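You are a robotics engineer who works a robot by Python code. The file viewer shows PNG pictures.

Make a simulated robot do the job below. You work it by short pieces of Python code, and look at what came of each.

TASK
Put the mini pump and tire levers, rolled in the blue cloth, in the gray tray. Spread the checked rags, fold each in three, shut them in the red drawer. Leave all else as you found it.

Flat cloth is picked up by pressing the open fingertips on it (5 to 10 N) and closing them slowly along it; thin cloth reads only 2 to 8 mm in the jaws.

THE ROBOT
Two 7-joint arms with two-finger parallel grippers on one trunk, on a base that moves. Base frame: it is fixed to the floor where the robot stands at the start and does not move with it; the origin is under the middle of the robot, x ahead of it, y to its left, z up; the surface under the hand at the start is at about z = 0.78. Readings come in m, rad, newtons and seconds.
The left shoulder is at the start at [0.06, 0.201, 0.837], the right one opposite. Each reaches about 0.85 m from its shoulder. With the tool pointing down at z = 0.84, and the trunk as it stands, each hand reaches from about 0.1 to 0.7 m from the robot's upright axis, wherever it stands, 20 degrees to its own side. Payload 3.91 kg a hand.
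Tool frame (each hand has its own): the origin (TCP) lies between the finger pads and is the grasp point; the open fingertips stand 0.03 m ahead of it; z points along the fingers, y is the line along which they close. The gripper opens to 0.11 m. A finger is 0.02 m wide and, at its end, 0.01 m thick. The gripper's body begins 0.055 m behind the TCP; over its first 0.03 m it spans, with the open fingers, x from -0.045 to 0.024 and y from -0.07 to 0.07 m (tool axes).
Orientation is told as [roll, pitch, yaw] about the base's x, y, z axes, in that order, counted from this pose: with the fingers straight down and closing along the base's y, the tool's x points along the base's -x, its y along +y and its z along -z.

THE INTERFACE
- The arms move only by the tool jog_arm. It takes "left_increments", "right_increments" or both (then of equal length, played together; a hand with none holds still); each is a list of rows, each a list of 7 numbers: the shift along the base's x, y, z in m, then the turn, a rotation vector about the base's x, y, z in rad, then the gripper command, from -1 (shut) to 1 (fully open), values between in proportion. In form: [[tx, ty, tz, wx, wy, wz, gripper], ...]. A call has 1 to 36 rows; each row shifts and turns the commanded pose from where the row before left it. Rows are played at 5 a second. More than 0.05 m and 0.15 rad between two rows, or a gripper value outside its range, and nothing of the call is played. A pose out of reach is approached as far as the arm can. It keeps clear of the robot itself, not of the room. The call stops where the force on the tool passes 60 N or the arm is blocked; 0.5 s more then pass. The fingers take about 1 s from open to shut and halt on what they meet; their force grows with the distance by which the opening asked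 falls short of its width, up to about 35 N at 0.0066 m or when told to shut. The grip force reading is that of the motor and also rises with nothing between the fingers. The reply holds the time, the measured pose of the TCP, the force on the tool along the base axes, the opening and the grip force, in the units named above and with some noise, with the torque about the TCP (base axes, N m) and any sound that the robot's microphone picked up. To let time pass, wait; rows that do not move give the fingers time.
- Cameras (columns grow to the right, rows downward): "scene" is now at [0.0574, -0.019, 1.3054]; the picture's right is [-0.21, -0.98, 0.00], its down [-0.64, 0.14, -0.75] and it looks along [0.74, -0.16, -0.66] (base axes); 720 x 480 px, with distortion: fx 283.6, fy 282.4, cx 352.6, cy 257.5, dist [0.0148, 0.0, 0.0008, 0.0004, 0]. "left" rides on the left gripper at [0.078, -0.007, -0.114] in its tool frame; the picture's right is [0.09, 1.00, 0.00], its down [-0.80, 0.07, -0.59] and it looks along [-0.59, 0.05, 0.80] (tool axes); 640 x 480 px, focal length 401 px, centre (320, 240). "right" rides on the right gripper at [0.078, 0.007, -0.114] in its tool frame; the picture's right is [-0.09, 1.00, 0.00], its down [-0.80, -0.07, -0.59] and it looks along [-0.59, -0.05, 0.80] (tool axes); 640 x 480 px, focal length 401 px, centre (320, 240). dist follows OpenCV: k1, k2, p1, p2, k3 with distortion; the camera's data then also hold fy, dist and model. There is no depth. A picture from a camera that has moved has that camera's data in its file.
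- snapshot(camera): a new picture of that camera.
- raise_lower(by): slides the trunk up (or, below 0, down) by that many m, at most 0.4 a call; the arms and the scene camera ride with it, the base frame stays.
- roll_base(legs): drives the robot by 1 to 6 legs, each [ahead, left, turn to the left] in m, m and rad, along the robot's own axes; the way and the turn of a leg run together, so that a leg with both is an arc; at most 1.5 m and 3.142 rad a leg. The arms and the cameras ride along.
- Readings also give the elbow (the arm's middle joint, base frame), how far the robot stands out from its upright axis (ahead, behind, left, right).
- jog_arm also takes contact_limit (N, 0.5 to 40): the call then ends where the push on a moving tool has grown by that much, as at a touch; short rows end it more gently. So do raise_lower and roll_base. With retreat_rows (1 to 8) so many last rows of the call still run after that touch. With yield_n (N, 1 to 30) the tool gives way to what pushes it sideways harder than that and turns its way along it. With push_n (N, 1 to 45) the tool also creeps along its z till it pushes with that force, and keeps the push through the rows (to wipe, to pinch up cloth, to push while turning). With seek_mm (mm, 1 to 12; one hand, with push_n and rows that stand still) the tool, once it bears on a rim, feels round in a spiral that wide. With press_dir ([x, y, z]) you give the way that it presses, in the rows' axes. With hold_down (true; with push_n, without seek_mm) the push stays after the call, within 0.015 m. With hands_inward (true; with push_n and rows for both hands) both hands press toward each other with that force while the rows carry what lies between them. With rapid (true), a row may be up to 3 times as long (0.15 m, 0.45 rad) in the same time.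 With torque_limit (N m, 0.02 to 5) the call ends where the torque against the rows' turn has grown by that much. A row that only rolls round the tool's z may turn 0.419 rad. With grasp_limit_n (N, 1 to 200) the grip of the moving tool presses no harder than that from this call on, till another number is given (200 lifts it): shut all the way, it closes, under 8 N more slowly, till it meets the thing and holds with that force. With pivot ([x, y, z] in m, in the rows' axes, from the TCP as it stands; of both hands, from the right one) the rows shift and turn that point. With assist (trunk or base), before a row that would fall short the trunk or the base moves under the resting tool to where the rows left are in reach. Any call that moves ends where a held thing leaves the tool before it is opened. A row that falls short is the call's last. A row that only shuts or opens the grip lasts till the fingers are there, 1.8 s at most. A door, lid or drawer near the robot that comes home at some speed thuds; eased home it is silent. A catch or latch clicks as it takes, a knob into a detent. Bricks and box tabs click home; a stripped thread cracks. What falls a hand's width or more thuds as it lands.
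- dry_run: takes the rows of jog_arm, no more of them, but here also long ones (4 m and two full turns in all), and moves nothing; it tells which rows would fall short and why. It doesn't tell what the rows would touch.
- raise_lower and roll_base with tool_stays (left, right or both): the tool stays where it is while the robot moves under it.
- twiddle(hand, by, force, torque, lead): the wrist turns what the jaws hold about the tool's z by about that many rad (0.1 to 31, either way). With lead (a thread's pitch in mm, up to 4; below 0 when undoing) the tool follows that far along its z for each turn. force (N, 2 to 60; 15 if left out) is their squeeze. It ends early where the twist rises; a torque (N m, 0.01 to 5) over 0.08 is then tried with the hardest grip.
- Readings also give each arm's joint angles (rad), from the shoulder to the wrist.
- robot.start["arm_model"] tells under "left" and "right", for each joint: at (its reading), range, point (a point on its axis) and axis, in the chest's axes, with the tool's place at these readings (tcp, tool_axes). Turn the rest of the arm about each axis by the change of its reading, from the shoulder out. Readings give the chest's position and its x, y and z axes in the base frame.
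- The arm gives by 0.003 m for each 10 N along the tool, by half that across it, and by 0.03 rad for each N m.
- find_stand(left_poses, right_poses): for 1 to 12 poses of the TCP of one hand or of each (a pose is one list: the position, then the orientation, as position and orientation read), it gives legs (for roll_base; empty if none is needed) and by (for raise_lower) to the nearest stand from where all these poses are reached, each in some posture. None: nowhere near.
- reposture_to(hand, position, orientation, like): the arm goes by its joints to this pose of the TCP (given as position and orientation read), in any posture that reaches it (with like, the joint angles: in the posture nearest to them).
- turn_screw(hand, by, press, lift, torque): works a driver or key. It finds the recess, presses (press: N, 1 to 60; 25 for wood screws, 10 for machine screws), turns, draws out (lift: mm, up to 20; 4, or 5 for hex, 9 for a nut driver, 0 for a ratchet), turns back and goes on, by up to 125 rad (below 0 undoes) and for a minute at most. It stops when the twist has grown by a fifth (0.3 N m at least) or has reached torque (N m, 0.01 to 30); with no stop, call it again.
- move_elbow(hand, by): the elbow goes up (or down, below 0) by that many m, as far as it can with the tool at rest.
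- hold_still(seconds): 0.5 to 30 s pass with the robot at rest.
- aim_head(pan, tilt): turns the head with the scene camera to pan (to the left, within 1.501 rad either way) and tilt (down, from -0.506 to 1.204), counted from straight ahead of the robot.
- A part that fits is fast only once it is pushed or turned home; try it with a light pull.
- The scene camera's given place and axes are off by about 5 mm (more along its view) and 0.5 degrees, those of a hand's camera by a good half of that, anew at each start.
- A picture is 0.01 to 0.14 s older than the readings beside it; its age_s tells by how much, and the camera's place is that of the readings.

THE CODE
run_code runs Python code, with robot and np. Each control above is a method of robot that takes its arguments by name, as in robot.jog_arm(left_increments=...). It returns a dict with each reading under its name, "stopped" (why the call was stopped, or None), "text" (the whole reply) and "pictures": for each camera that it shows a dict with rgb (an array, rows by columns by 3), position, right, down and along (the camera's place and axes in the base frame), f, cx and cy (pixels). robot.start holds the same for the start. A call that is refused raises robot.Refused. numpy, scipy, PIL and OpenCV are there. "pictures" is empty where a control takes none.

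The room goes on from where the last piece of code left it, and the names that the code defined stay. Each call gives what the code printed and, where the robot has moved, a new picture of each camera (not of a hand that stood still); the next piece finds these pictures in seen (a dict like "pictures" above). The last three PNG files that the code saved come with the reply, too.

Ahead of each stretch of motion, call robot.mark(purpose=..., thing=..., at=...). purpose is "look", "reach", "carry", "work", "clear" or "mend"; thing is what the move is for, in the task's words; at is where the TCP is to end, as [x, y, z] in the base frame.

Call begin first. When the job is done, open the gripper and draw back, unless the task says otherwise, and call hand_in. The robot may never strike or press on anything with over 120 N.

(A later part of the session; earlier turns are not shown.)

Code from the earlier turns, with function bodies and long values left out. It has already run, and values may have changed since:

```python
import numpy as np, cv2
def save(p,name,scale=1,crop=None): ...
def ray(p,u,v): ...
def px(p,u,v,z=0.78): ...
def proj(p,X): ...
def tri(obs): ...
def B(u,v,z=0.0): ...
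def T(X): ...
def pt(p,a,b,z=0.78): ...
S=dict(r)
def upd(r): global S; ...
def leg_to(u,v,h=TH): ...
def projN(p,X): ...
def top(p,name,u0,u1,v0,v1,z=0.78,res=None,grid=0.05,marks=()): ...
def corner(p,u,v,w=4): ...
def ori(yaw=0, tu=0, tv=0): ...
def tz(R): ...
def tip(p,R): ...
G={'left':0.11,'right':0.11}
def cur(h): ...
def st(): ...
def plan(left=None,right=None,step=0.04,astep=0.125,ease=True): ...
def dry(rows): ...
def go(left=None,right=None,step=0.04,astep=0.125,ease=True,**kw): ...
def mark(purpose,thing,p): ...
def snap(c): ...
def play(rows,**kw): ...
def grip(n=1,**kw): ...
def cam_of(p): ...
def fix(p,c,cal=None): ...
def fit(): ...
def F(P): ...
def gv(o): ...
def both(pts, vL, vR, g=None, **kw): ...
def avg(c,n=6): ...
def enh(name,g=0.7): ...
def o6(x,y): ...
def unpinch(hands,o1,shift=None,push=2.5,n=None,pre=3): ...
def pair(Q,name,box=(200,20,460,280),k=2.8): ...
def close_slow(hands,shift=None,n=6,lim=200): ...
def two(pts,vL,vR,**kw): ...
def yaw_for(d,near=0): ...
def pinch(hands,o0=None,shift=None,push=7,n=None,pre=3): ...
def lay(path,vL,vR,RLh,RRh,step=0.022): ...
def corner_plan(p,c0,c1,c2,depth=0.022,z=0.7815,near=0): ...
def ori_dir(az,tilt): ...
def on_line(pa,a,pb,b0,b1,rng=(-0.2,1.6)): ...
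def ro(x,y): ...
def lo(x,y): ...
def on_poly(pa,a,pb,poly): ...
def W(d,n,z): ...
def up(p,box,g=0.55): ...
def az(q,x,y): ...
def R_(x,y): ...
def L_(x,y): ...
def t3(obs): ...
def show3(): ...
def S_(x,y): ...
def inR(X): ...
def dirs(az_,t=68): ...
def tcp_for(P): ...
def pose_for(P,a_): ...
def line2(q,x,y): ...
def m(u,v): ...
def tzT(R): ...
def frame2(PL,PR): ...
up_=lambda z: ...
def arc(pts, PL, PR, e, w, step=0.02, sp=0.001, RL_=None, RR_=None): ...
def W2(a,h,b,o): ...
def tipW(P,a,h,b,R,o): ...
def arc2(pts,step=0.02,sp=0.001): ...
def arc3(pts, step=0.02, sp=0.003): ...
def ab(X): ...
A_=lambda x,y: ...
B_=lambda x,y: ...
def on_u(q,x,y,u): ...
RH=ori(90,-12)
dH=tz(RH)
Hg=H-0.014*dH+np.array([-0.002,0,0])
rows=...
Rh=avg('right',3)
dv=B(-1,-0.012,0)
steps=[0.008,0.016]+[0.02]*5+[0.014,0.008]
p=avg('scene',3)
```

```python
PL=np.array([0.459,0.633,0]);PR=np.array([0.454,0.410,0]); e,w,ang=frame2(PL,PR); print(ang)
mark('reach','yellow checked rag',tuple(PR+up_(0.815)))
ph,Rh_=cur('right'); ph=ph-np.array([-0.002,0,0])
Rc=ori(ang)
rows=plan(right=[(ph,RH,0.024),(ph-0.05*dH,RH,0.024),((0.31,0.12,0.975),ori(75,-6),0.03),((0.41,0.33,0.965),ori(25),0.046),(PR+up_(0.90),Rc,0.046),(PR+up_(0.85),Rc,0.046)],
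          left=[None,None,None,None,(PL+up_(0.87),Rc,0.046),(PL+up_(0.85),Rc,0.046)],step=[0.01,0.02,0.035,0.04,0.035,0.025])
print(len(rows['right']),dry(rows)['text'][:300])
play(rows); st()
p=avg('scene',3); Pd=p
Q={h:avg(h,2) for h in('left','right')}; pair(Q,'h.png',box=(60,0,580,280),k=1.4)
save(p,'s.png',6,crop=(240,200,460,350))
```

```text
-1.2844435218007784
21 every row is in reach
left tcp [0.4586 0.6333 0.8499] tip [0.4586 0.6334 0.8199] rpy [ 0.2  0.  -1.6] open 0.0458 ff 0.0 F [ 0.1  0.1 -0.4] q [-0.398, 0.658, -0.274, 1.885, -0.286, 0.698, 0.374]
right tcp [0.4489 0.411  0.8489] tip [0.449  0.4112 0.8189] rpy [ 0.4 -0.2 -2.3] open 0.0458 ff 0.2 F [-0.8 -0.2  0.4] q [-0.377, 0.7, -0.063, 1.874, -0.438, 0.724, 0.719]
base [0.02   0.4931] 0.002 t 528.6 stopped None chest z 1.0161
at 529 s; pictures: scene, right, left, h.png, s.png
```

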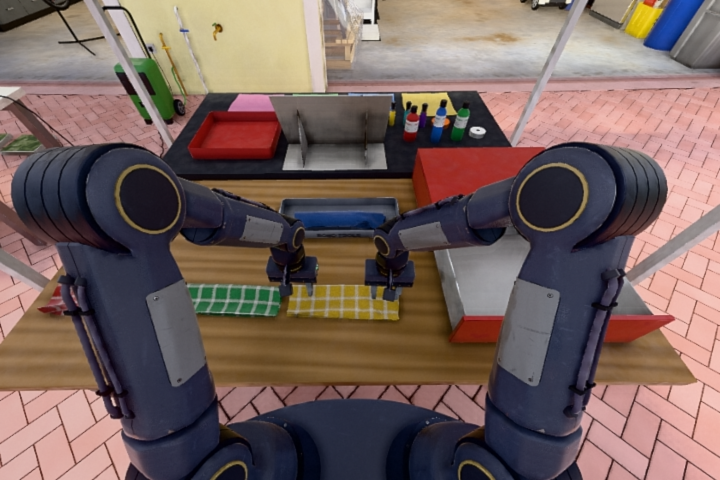

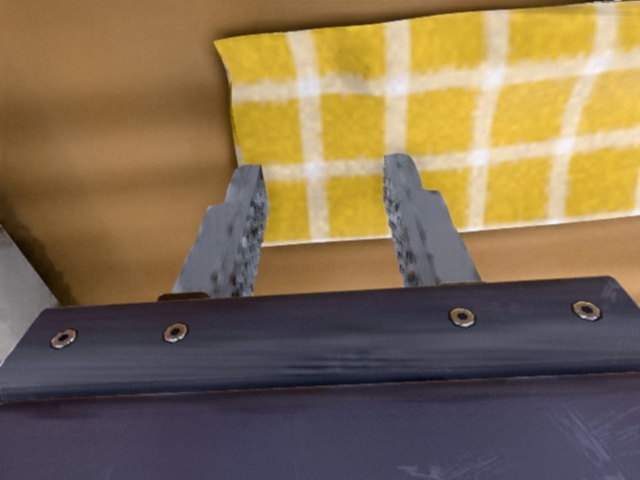

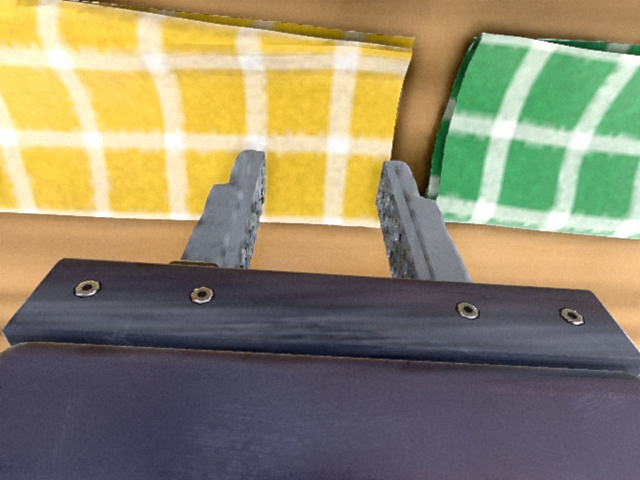

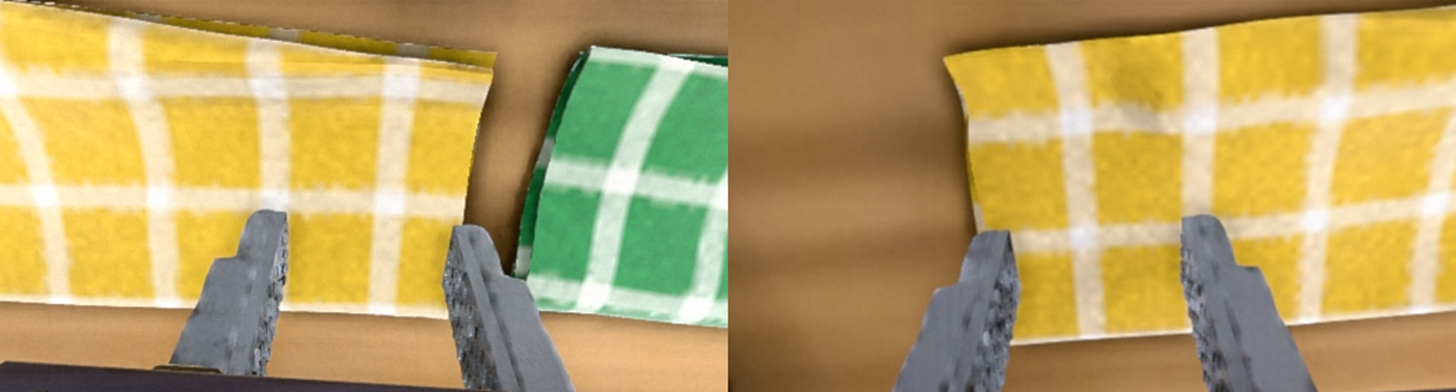

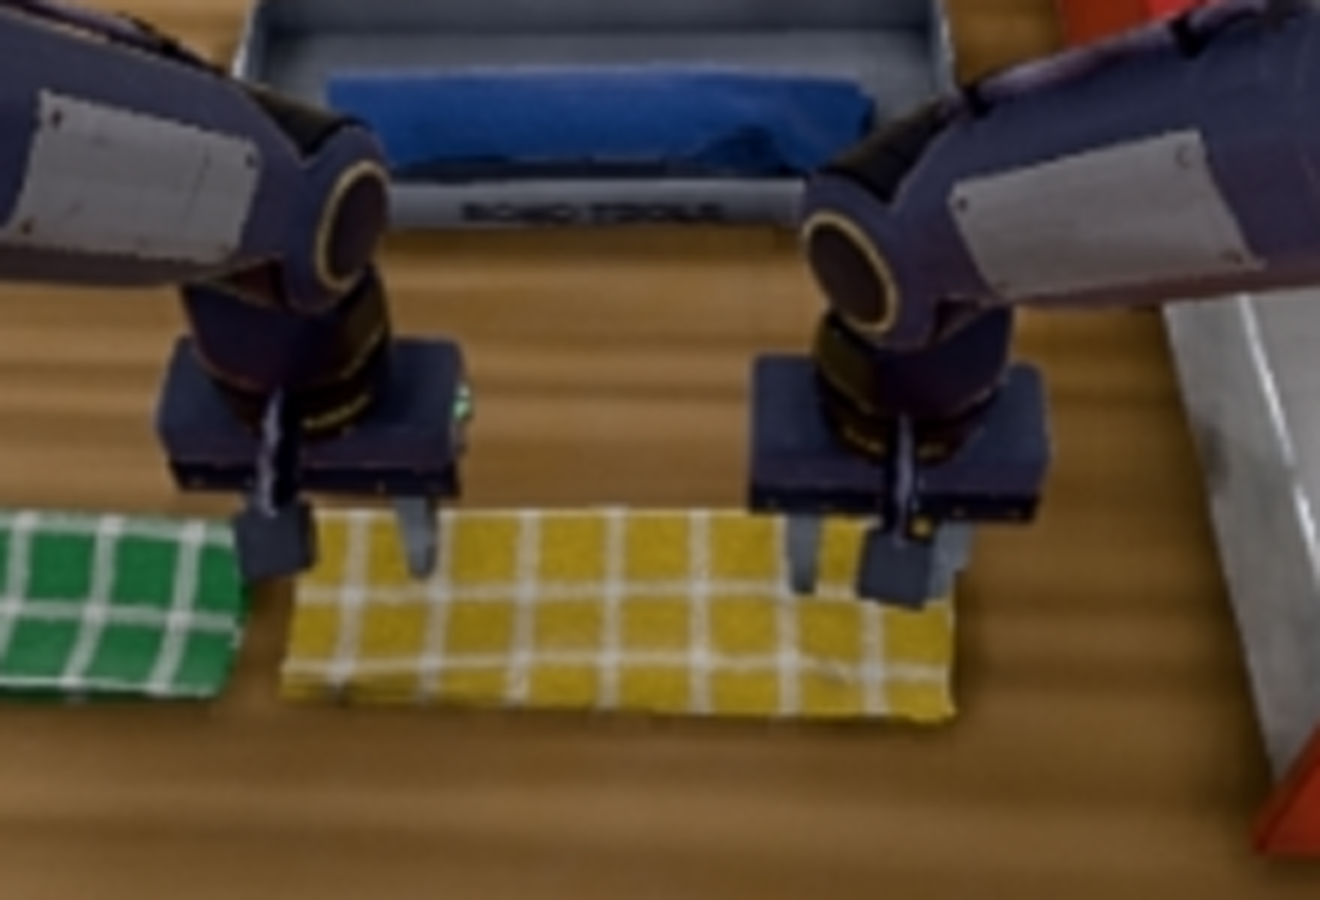

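```python
for h,xy in [('left',(396,130)),('left',(415,40)),('left',(378,228)),('right',(235,140)),('right',(215,42)),('right',(265,243))]: print(h,np.round(pt(Q[h],*xy,0.785),4))
eL=pt(Q['left'],396,130,0.785); eR=pt(Q['right'],235,140,0.785)
PL=np.array([0.458,eL[1]-0.038,0]);PR=np.array([0.452,eR[1]+0.038,0]); e,w,ang=frame2(PL,PR); Rc=ori(ang)
mark('work','yellow checked rag',tuple(PL+up_(0.814)))
go(left=[(PL+up_(0.8165),Rc,0.046)],right=[(PR+up_(0.8165),Rc,0.046)],step=0.012); st()
pinch(['left','right'],shift={'left':tuple(-0.021*w),'right':tuple(0.021*w)},push=10,n=10,pre=4); st()
Q={h:avg(h,2) for h in('left','right')}; pair(Q,'h.png',box=(120,0,520,280),k=1.8)
```

```text
left [0.4497 0.6693 0.785 ]
left [0.4112 0.6705 0.785 ]
left [0.5059 0.6691 0.785 ]
right [0.4406 0.3722 0.785 ]
right [0.3991 0.3747 0.785 ]
right [0.5013 0.3735 0.785 ]
left tcp [0.4583 0.6309 0.8164] tip [0.4583 0.631  0.7864] rpy [ 0.2  0.  -1.6] open 0.0458 ff 0.0 F [ 0.8  0.  -0.4] q [-0.379, 0.742, -0.276, 1.894, -0.291, 0.604, 0.382]
right tcp [0.4522 0.41   0.8168] tip [0.4523 0.4102 0.7868] rpy [ 0.4 -0.1 -1.7] open 0.0458 ff 0.0 F [-0.6  0.   0.6] q [-0.361, 0.78, -0.084, 1.871, -0.459, 0.644, 0.721]
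base [0.02   0.4931] 0.002 t 529.9 stopped None chest z 1.0161
left tcp [0.4582 0.611  0.8132] tip [0.4584 0.6113 0.7832] rpy [ 0.5 -0.4 -1.4] open 0.0028 ff 5.3 F [ 0.4  2.8 10.2] q [-0.426, 0.777, -0.278, 1.88, -0.284, 0.597, 0.433]
right tcp [0.4538 0.4305 0.8149] tip [0.4539 0.4304 0.7849] rpy [-0.1 -0.1 -1.7] open 0.008 ff 19.3 F [-0.8 -2.6 10.5] q [-0.407, 0.82, -0.082, 1.833, -0.45, 0.661, 0.757]
base [0.02   0.4931] 0.002 t 533.4 stopped None chest z 1.0161
at 534 s; pictures: scene, right, left, h.png
```

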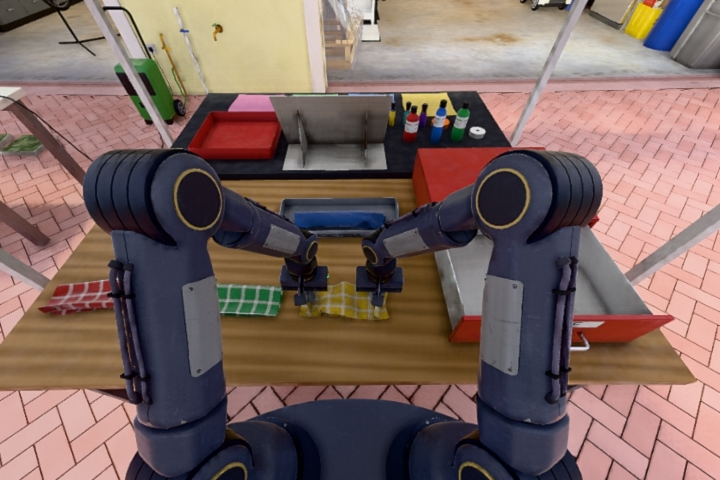

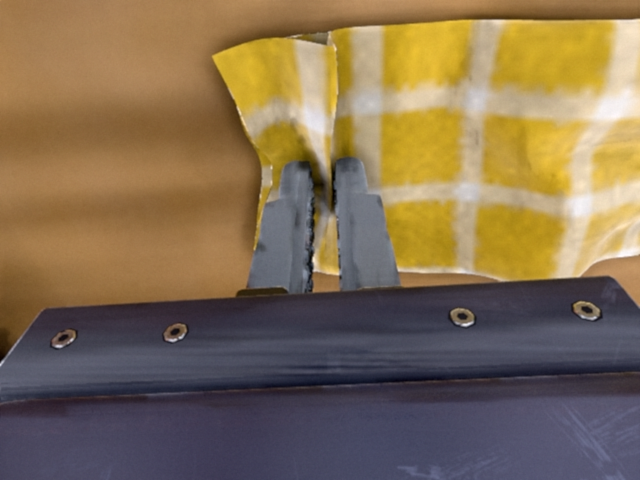

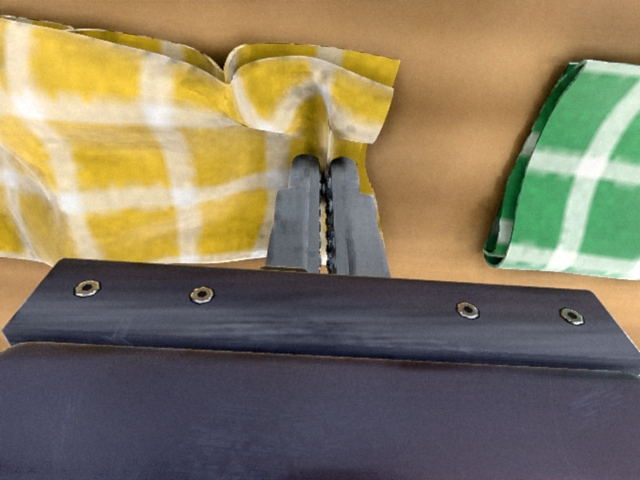

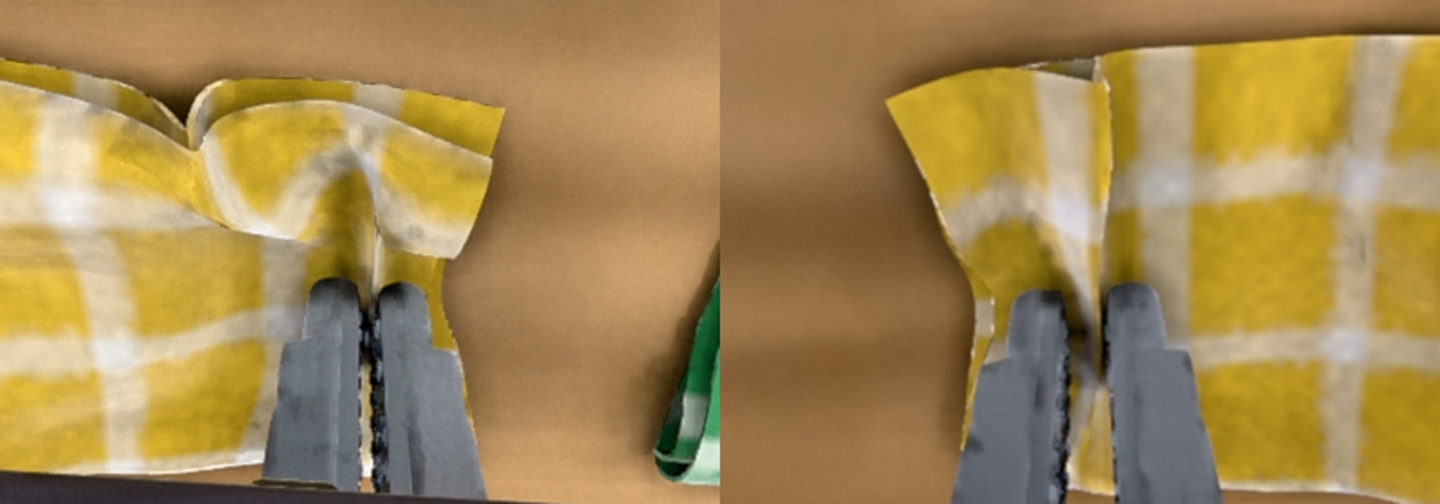

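```python
mark('mend','yellow checked rag',tuple(PL+up_(0.814)))
n_=8; d_=B(*(0.021*w))/n_
play({'left':[[*map(float,d_),0,0,0,gv(0.046*(i+1)/n_)] for i in range(n_)]+[[0,0,0,0,0,0,gv(0.046)]]}); st()
Q={h:avg(h,2) for h in('left','right')}; pair(Q,'h.png',box=(0,0,640,280),k=1.2)
p=avg('scene',2); save(p,'s.png',6,crop=(240,200,460,350))
```

```text
left tcp [0.4592 0.6301 0.8133] tip [0.4592 0.6302 0.7833] rpy [ 0.2 -0.2 -1.5] open 0.0455 ff 0.0 F [ 0.2 -2.   6.9] q [-0.377, 0.752, -0.278, 1.89, -0.29, 0.592, 0.384]
right tcp [0.4538 0.4304 0.8149] tip [0.4539 0.4304 0.7849] rpy [ 0.  -0.1 -1.7] open 0.008 ff 19.2 F [-1.  -2.4 10.3] q [-0.405, 0.819, -0.08, 1.833, -0.45, 0.663, 0.757]
base [0.02   0.4931] 0.002 t 536.2 stopped None chest z 1.0161
at 536 s; pictures: scene, left, h.png, s.png
```

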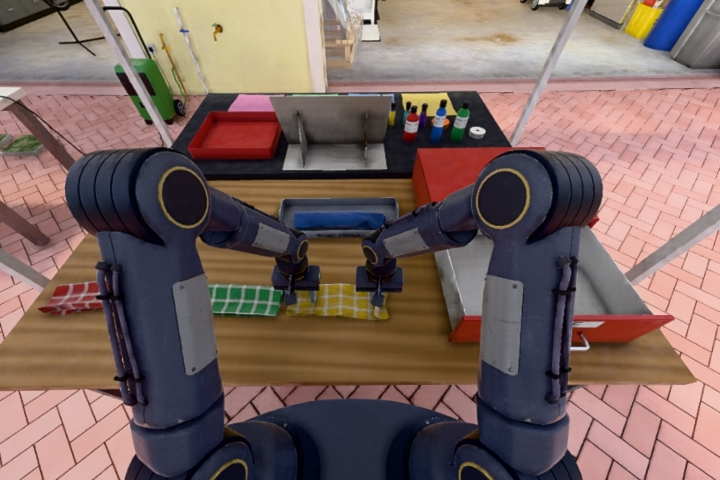

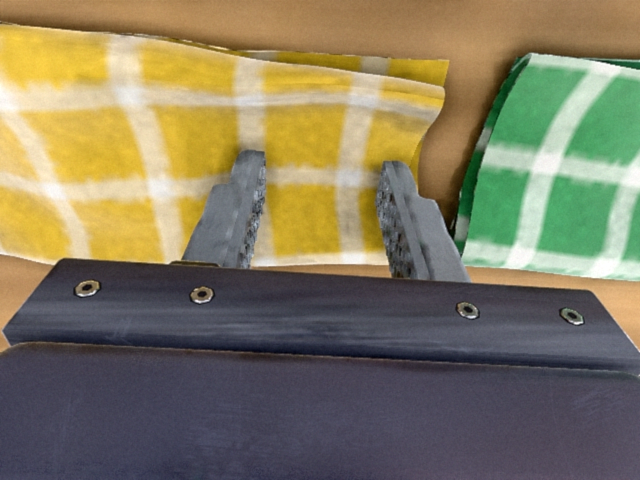

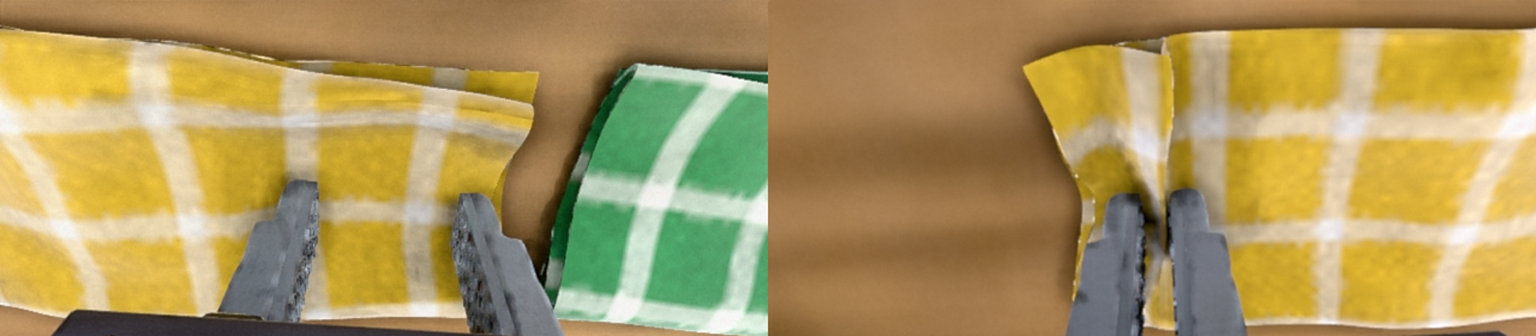

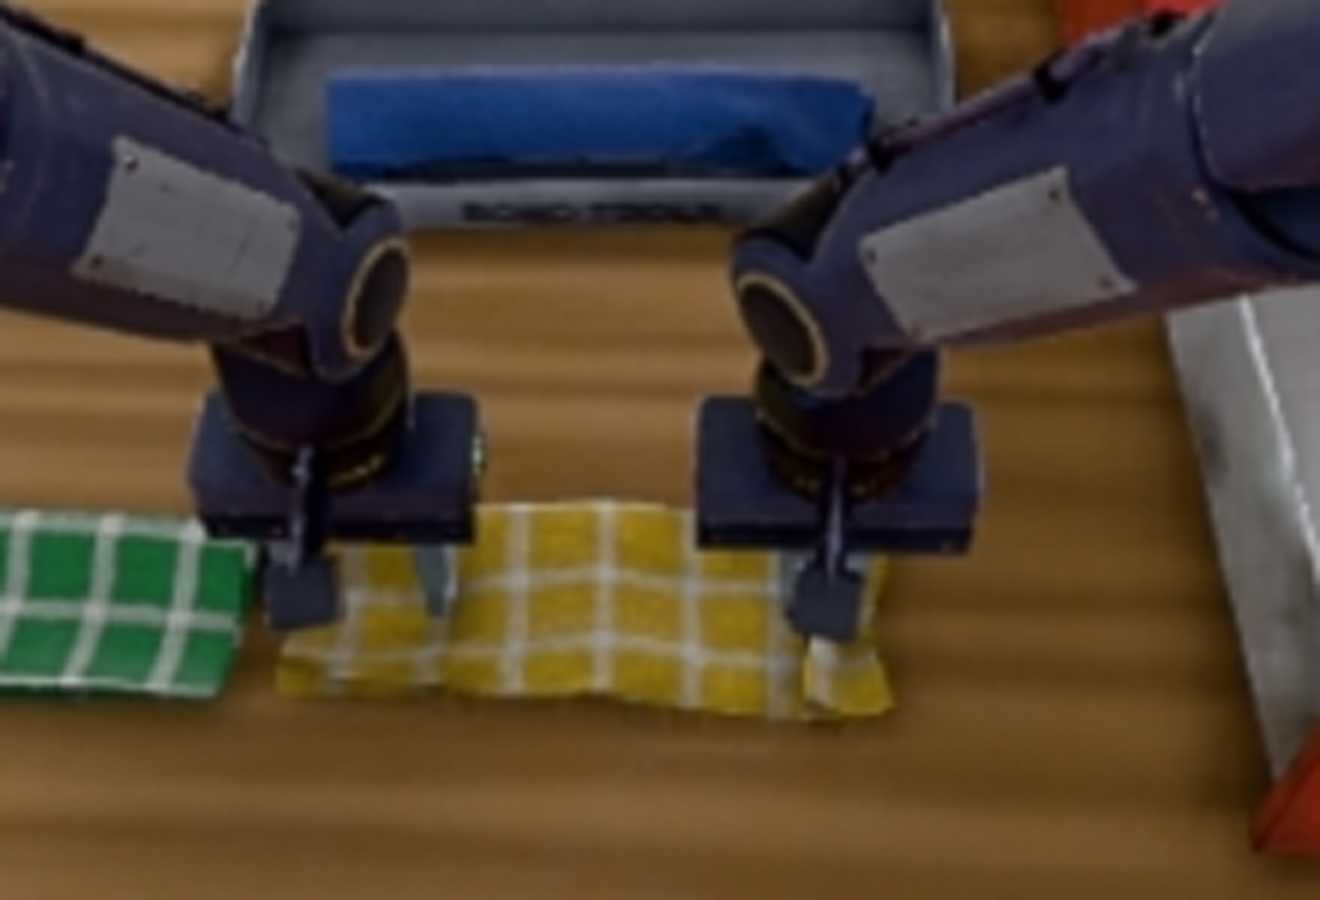

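```python
def share(h,half=0.028):
    Fq=T(np.array(S[h+'_force']));Tq=T(np.array(S[h+'_torque']))
    d=(Tq[0]-0.03*Fq[1])/half
    return 'F',np.round(Fq,1),'T',np.round(Tq,3),'load on +v finger, -v finger',round((Fq[2]+d)/2,1),round((Fq[2]-d)/2,1)
upd(robot.hold_still(seconds=0.5)); print(share('left')); print(share('right',0.009))
```

```text
('F', array([ 0.4, -2.2,  6.6]), 'T', array([0.105, 0.07 , 0.   ]), 'load on +v finger, -v finger', np.float64(6.3), np.float64(0.3))
('F', array([-1. , -2.4, 10.4]), 'T', array([-0.145, -0.04 ,  0.03 ]), 'load on +v finger, -v finger', np.float64(1.1), np.float64(9.3))
at 537 s; pictures: scene
```

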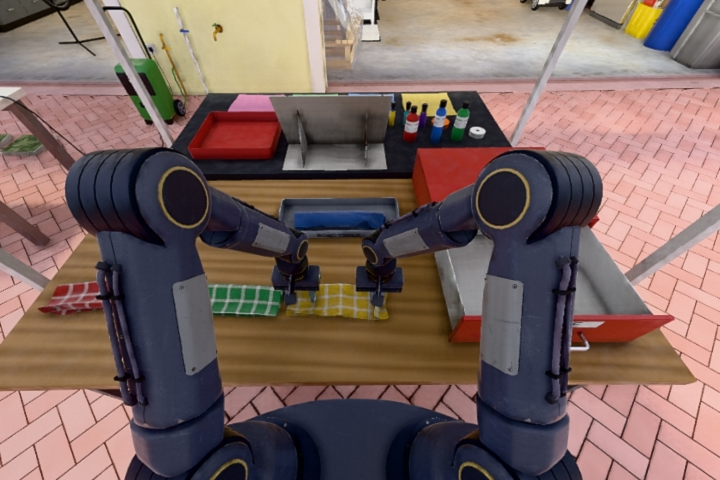

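```python
def load(h,half=0.028):
    Fq=T(np.array(S[h+'_force']));Tq=T(np.array(S[h+'_torque'])); d=(Tq[0]-0.03*Fq[1])/half; return (Fq[2]+d)/2,(Fq[2]-d)/2
def lean_rows(h,deg):
    rv=B(np.radians(deg),0,0); sh=B(0,-0.03*np.radians(deg),0)
    return [[*map(float,sh),*map(float,rv),gv(G[h])]]+[[0,0,0,0,0,0,gv(G[h])]]*2
tot=0
for i in range(3):
    a_,b_=load('left')
    if b_>=0.8*a_: break
    dg=1.0 if b_<1 else 0.5
    play({'left':lean_rows('left',dg)}); tot+=dg; print(tot,np.round(load('left'),1))
st()
```

```text
1.0 [2.8 4.2]
left tcp [0.459  0.6297 0.8132] tip [0.4592 0.6302 0.7832] rpy [ 0.9 -0.3 -1.6] open 0.0455 ff 0.0 F [ 0.1 -0.8  7. ] q [-0.393, 0.757, -0.288, 1.89, -0.297, 0.593, 0.398]
right tcp [0.4538 0.4304 0.815 ] tip [0.4539 0.4304 0.785 ] rpy [ 0.  -0.1 -1.7] open 0.008 ff 19.4 F [-0.9 -2.5 10.2] q [-0.407, 0.819, -0.082, 1.833, -0.45, 0.661, 0.757]
base [0.02   0.4931] 0.002 t 537.3 stopped None chest z 1.0161
at 537 s; pictures: scene
```

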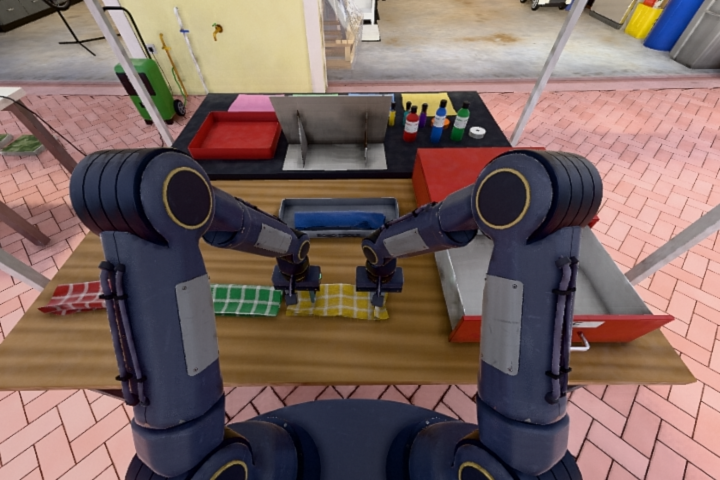

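```python
mark('work','yellow checked rag',tuple(PL-0.016*w+up_(0.814)))
pinch(['left'],shift={'left':tuple(-0.016*w)},push=10,n=10,pre=2); st()
Q={h:avg(h,2) for h in('left','right')}; pair(Q,'h.png',box=(120,0,520,280),k=1.8)
```

```text
left tcp [0.4583 0.6156 0.8132] tip [0.4584 0.6161 0.7832] rpy [ 1.  -0.3 -1.6] open 0.0046 ff 35.1 F [0.3 2.8 9.6] q [-0.426, 0.775, -0.286, 1.881, -0.291, 0.6, 0.429]
right tcp [0.4537 0.4313 0.815 ] tip [0.4538 0.4313 0.785 ] rpy [ 0.1 -0.2 -1.6] open 0.008 ff 17.8 F [ 0.  -0.8  9.9] q [-0.405, 0.819, -0.08, 1.834, -0.45, 0.658, 0.757]
base [0.02   0.4931] 0.002 t 540.5 stopped None chest z 1.0161
at 541 s; pictures: scene, left, h.png
```

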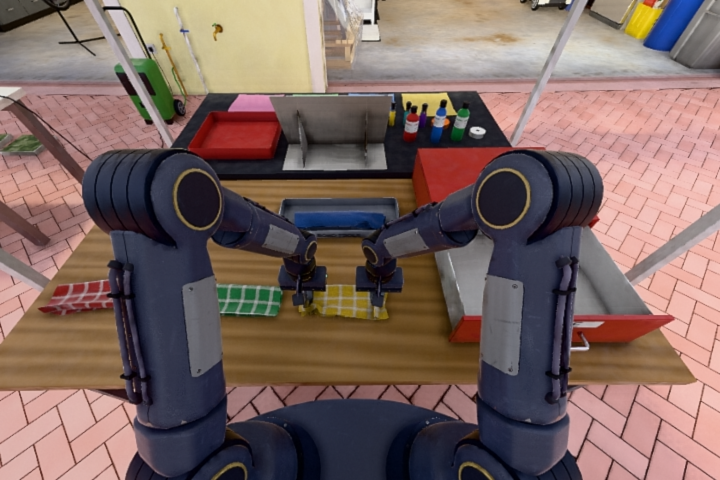

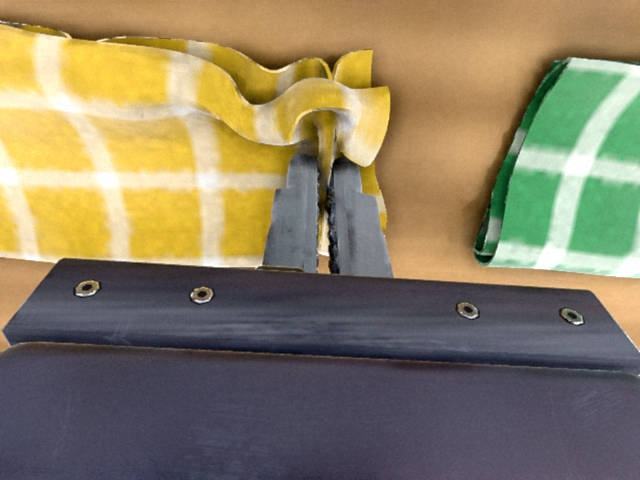

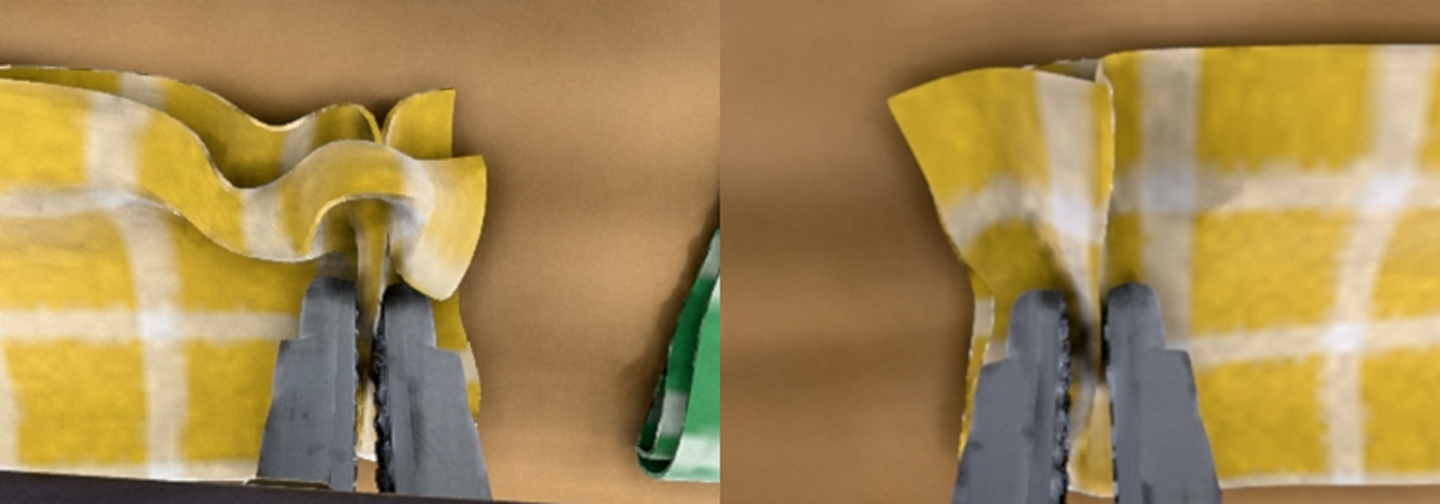

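```python
def pairW(c,half,R,o,lean=0,tu=0,angle=None):
    # c: fingertip centre; returns waypoints for both hands, wrists leaning inward by lean
    a_=ang if angle is None else angle
    w_=np.array([-np.sin(np.radians(a_)),np.cos(np.radians(a_)),0]); c=np.array(c,float)
    Rl=ori(a_,tu,-lean);Rr=ori(a_,tu,lean)
    return (tip(c+half*w_,Rl),Rl,o),(tip(c-half*w_,Rr),Rr,o)
def go2(ws,step=0.03,check=False,**kw):
    rows=plan([x[0] for x in ws],[x[1] for x in ws],step=step)
    if check:
        t_=dry(rows)['text']; print(t_[:300])
        if not t_.startswith('every'): return None
    return play(rows,**kw)
pl=cur('left')[0];pr=cur('right')[0]; C=(pl+pr)/2; half=np.linalg.norm((pl-pr)[:2])/2; print(C,half)
mark('carry','yellow checked rag',(0.595,0.047+half,0.835))
go2([pairW((C[0],C[1],0.81),half+0.001,None,0),pairW((C[0]+0.01,C[1],0.965),half+0.001,None,0)],step=[0.012,0.03]); st()
Q={h:avg(h,1) for h in('left','right')}; pair(Q,'h.png',box=(60,0,580,280),k=1.4)
p=avg('scene',1); save(p,'s.png',6,crop=(240,190,460,340))
```

```text
[0.456  0.5235 0.8141] 0.09220061008474945
left tcp [0.4683 0.6155 0.9914] tip [0.4682 0.6154 0.9614] rpy [-0.1  0.2 -1.3] open 0.0042 ff 35.0 F [ 0.3 -1.9 -0.1] q [-0.524, 0.445, -0.244, 1.684, -0.251, 1.141, 0.391]
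right tcp [0.4625 0.4301 0.9921] tip [0.4625 0.4303 0.9621] rpy [ 0.4  0.  -1.6] open 0.0053 ff 8.7 F [-0.6  2.7  0.3] q [-0.469, 0.508, -0.002, 1.648, -0.332, 1.166, 0.656]
base [0.02   0.4931] 0.002 t 542.8 stopped None chest z 1.016
at 544 s; pictures: scene, right, left, h.png, s.png
```

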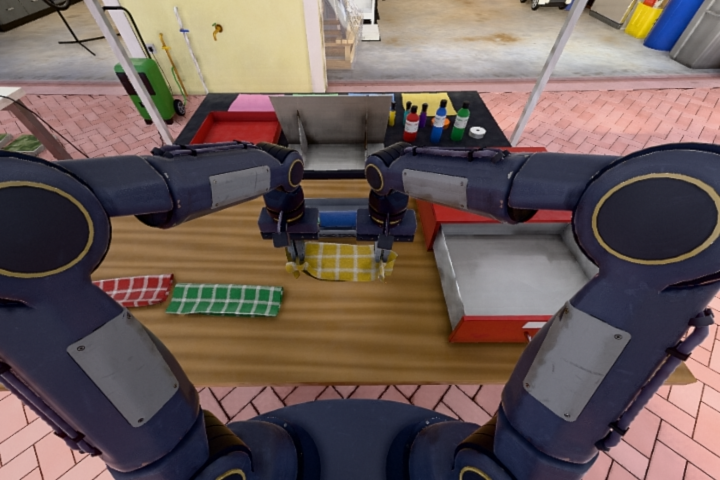

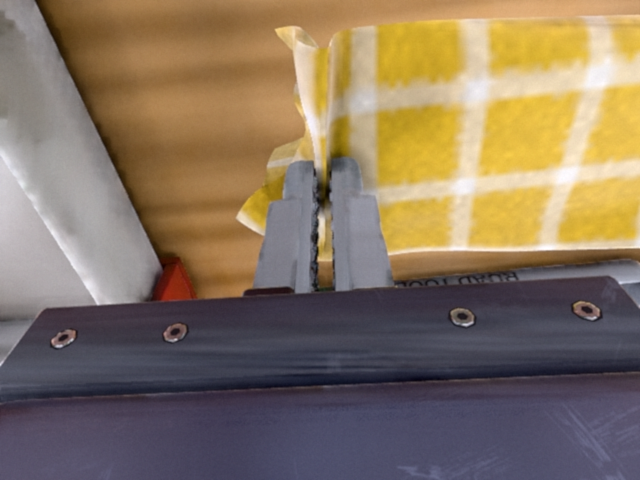

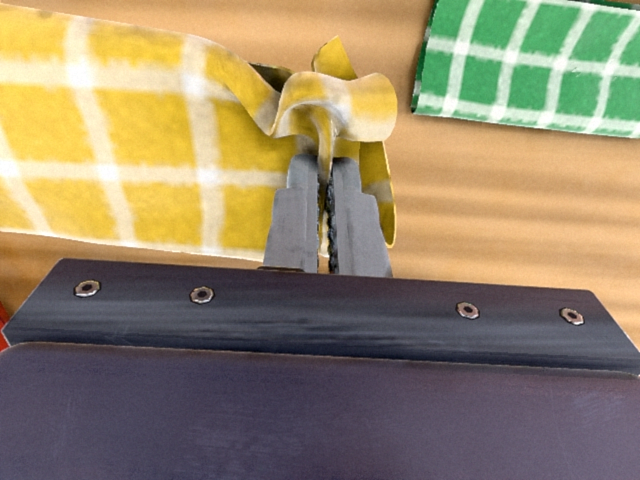

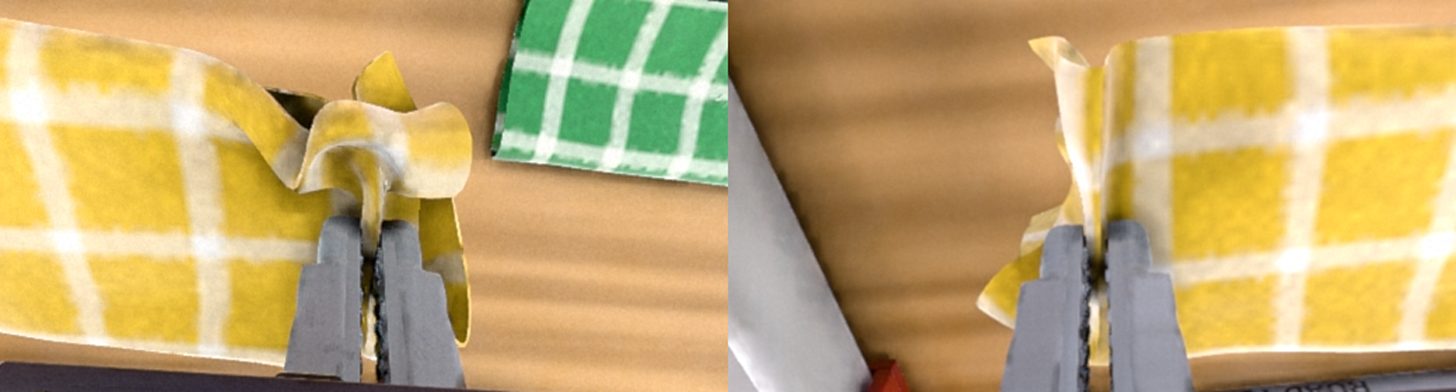

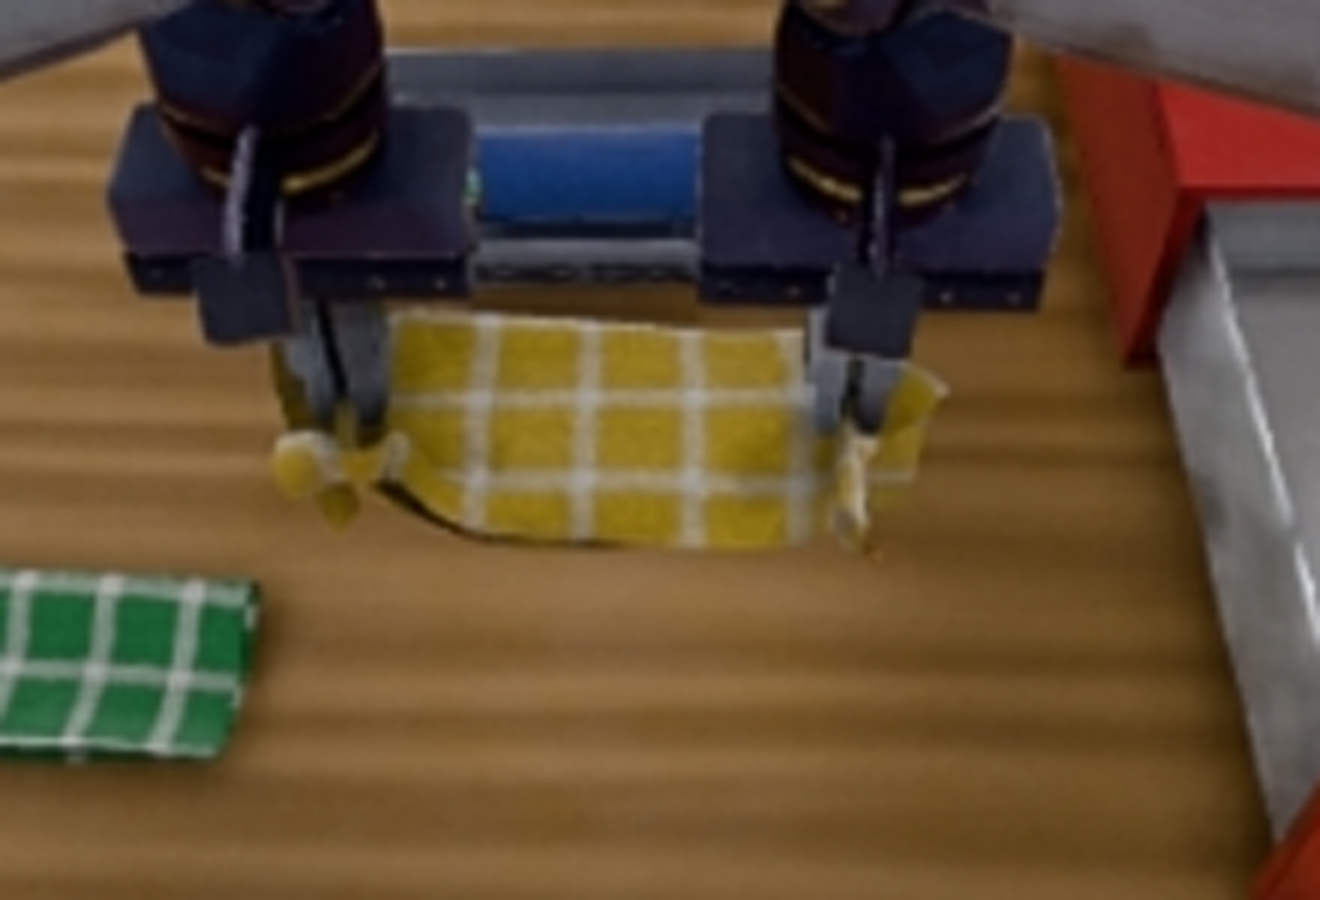

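```python
upd(robot.roll_base(legs=[leg_to(0.025,0.025)])); st()
p=avg('scene',3); save(p,'s.png',4,crop=(200,130,520,370))
Q={h:avg(h,1) for h in('left','right')}; pair(Q,'h.png',box=(0,0,640,280),k=1.2)
```

```text
left tcp [0.4736 0.1417 0.9905] tip [0.4735 0.1416 0.9605] rpy [-0.1  0.1 -1.4] open 0.0042 ff 35.2 F [ 0.2 -1.5 -0.2] q [-0.522, 0.447, -0.244, 1.686, -0.253, 1.138, 0.391]
right tcp [ 0.4676 -0.0433  0.992 ] tip [ 0.4676 -0.0431  0.962 ] rpy [ 0.3  0.  -1.7] open 0.0049 ff 8.4 F [-0.7  1.8  0.4] q [-0.471, 0.508, -0.002, 1.646, -0.333, 1.166, 0.658]
base [0.0268 0.0211] 0.005 t 546.9 stopped None chest z 1.0161
at 548 s; pictures: scene, right, left, s.png, h.png
```

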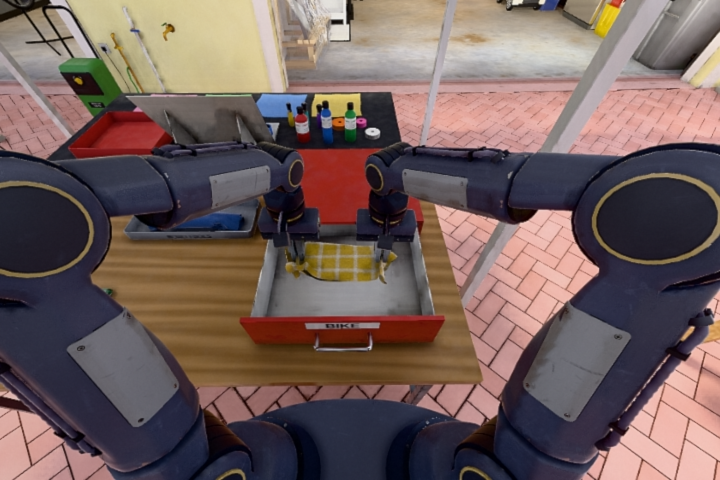

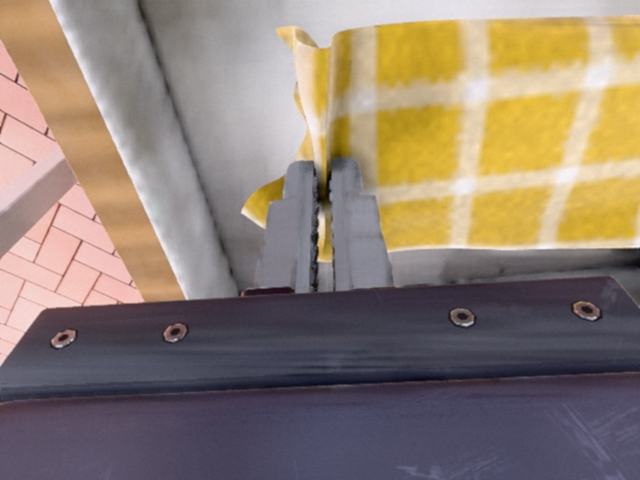

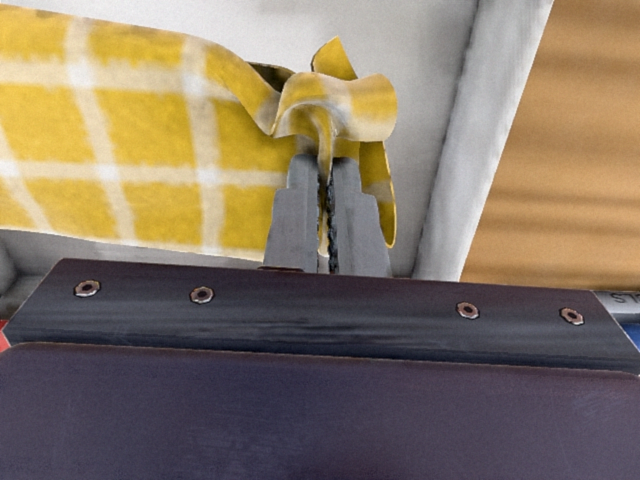

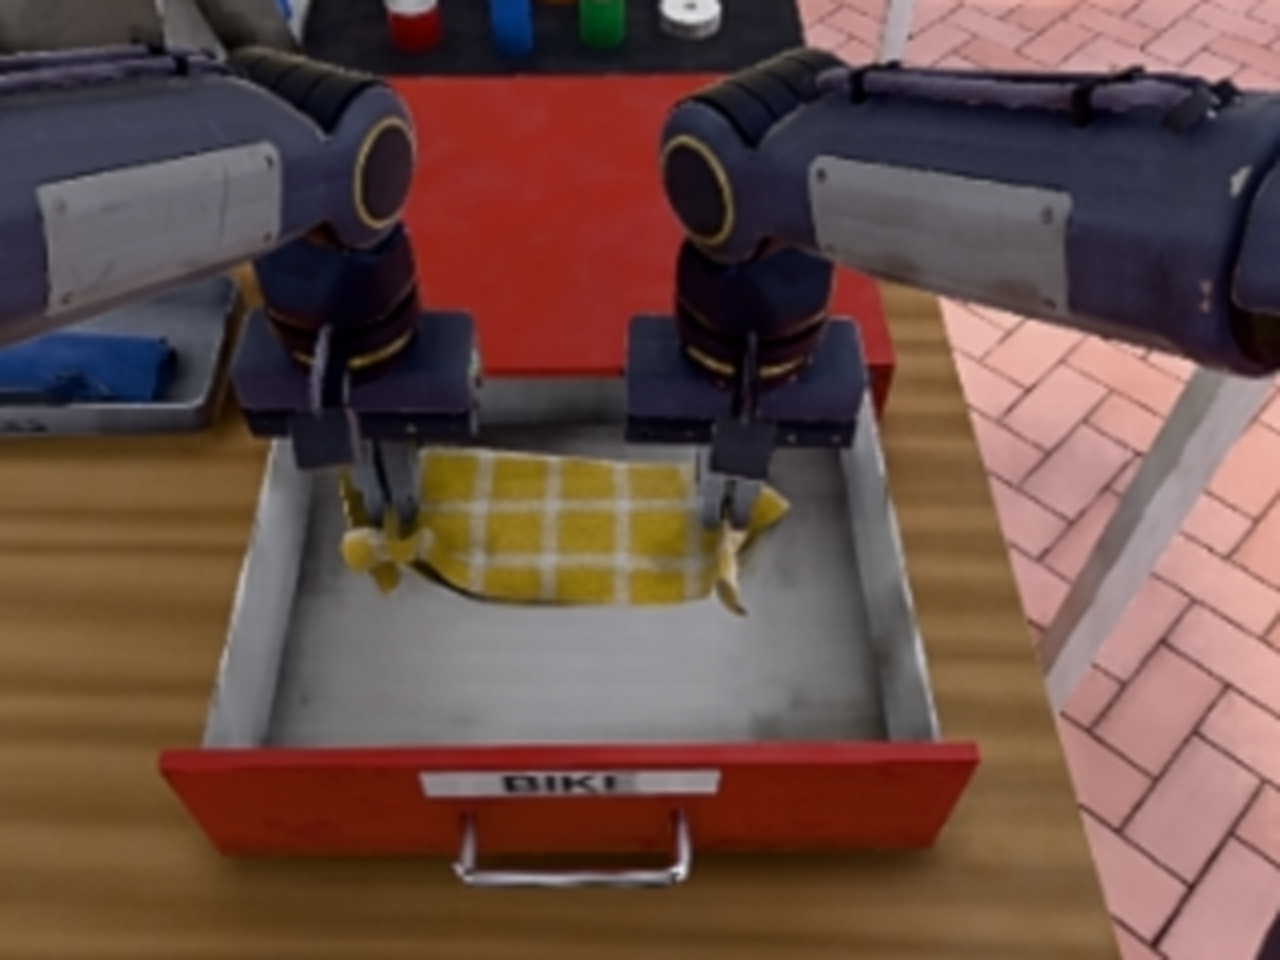

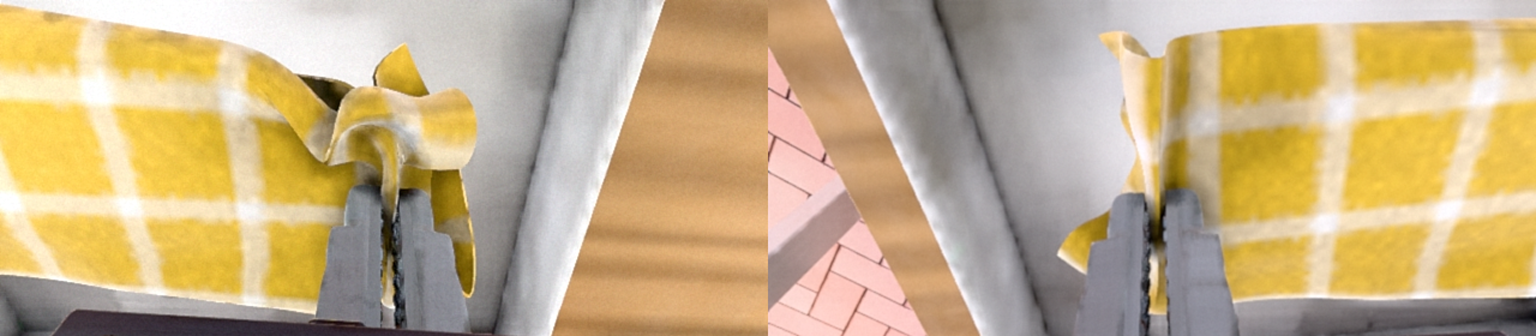

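```python
def vz_line(q,x,y):
    c_=T(q['position']); d_=T(np.array(q['position'])+np.array(ray(q,x,y)))-c_; return c_[1:],d_[1:]
def vz(o1,o2):
    (a1,e1),(a2,e2)=vz_line(*o1),vz_line(*o2); t=np.linalg.solve(np.c_[e1,-e2],a2-a1); return np.round(a1+t[0]*e1,4)
Sx_=lambda x,y:(p,200+x/4-0.5,130+y/4-0.5)
print('left floor',vz(Sx_(288,610),(Q['left'],445,140)),'left top',vz(Sx_(235,610),(Q['left'],507,140)))
print('right floor',vz(Sx_(868,610),(Q['right'],187,140)),'right top',vz(Sx_(914,610),(Q['right'],104,140)))
print('front top inner',np.round(pt(p,200+570/4,130+746/4,0.916),4),'box top edge',np.round(pt(p,200+550/4,130+365/4,0.918),4),'back wall foot',np.round(pt(p,200+550/4,130+425/4,0.80),4))
```

```text
left floor [0.3169 0.5957] left top [0.2468 0.8929]
right floor [-0.1642  0.7761] right top [-0.1574  0.9043]
front top inner [0.347  0.0411 0.916 ] box top edge [0.6302 0.0614 0.918 ] back wall foot [0.6818 0.0684 0.8   ]
at 548 s; pictures: none, as the robot has not moved
```

```python
VC=0.046; A0=0.6
mark('carry','yellow checked rag',(0.58,VC+half,0.835))
r=go2([pairW((0.535,VC,0.945),half,None,0,0,-5,0),pairW((0.562,VC,0.885),half,None,0,0,-10,A0),pairW((0.575,VC,0.835),half,None,0,0,-10,A0)],step=0.025,check=True); st()
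r=go2([pairW((0.583,VC,0.812),half-0.005,None,0,0,-10,A0),pairW((0.586,VC,0.792),half-0.005,None,0,0,-10,A0)],step=0.004,contact_limit=4); st()
Q={h:avg(h,1) for h in('left','right')}; pair(Q,'h.png',box=(60,0,580,280),k=1.4)
```

```text
every row is in reach
left tcp [0.569  0.1373 0.8646] tip [0.5742 0.1373 0.8351] rpy [ -0.1 -10.    0.7] open 0.0042 ff 35.2 F [ 0.4 -0.8 -0.1] q [-0.396, 0.789, -0.272, 1.592, -0.29, 0.693, 0.408]
right tcp [ 0.5703 -0.0467  0.8637] tip [ 0.5756 -0.0466  0.8342] rpy [  0.1 -10.1   0.4] open 0.0049 ff 8.6 F [-0.8  0.8  0.5] q [-0.374, 0.843, -0.089, 1.534, -0.471, 0.756, 0.623]
base [0.0267 0.0209] 0.005 t 550.6 stopped None chest z 1.0161
  >> stopped in row 11 (left hand): the force on the tool changed by as much as was asked; the commanded pose now lies on the row's line, as far along as the tool got
left tcp [0.5778 0.1341 0.8347] tip [0.5831 0.1341 0.8052] rpy [ -0.1 -10.    0.7] open 0.0042 ff 35.3 F [0.6 0.2 1.6] q [-0.374, 0.867, -0.271, 1.56, -0.286, 0.642, 0.41]
right tcp [ 0.5805 -0.041   0.8362] tip [ 0.5857 -0.0411  0.8067] rpy [ -0.4 -10.1   0.9] open 0.0049 ff 8.3 F [-0.6 -0.2  1.8] q [-0.368, 0.923, -0.099, 1.489, -0.48, 0.723, 0.625]
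base [0.0267 0.0209] 0.005 t 553.4 stopped stopped in row 11 (left hand): the force on the tool changed by as much as was asked; the commanded pose now lies on the row's line, as far along as the tool got chest z 1.016
at 553 s; pictures: scene, right, left, h.png
```

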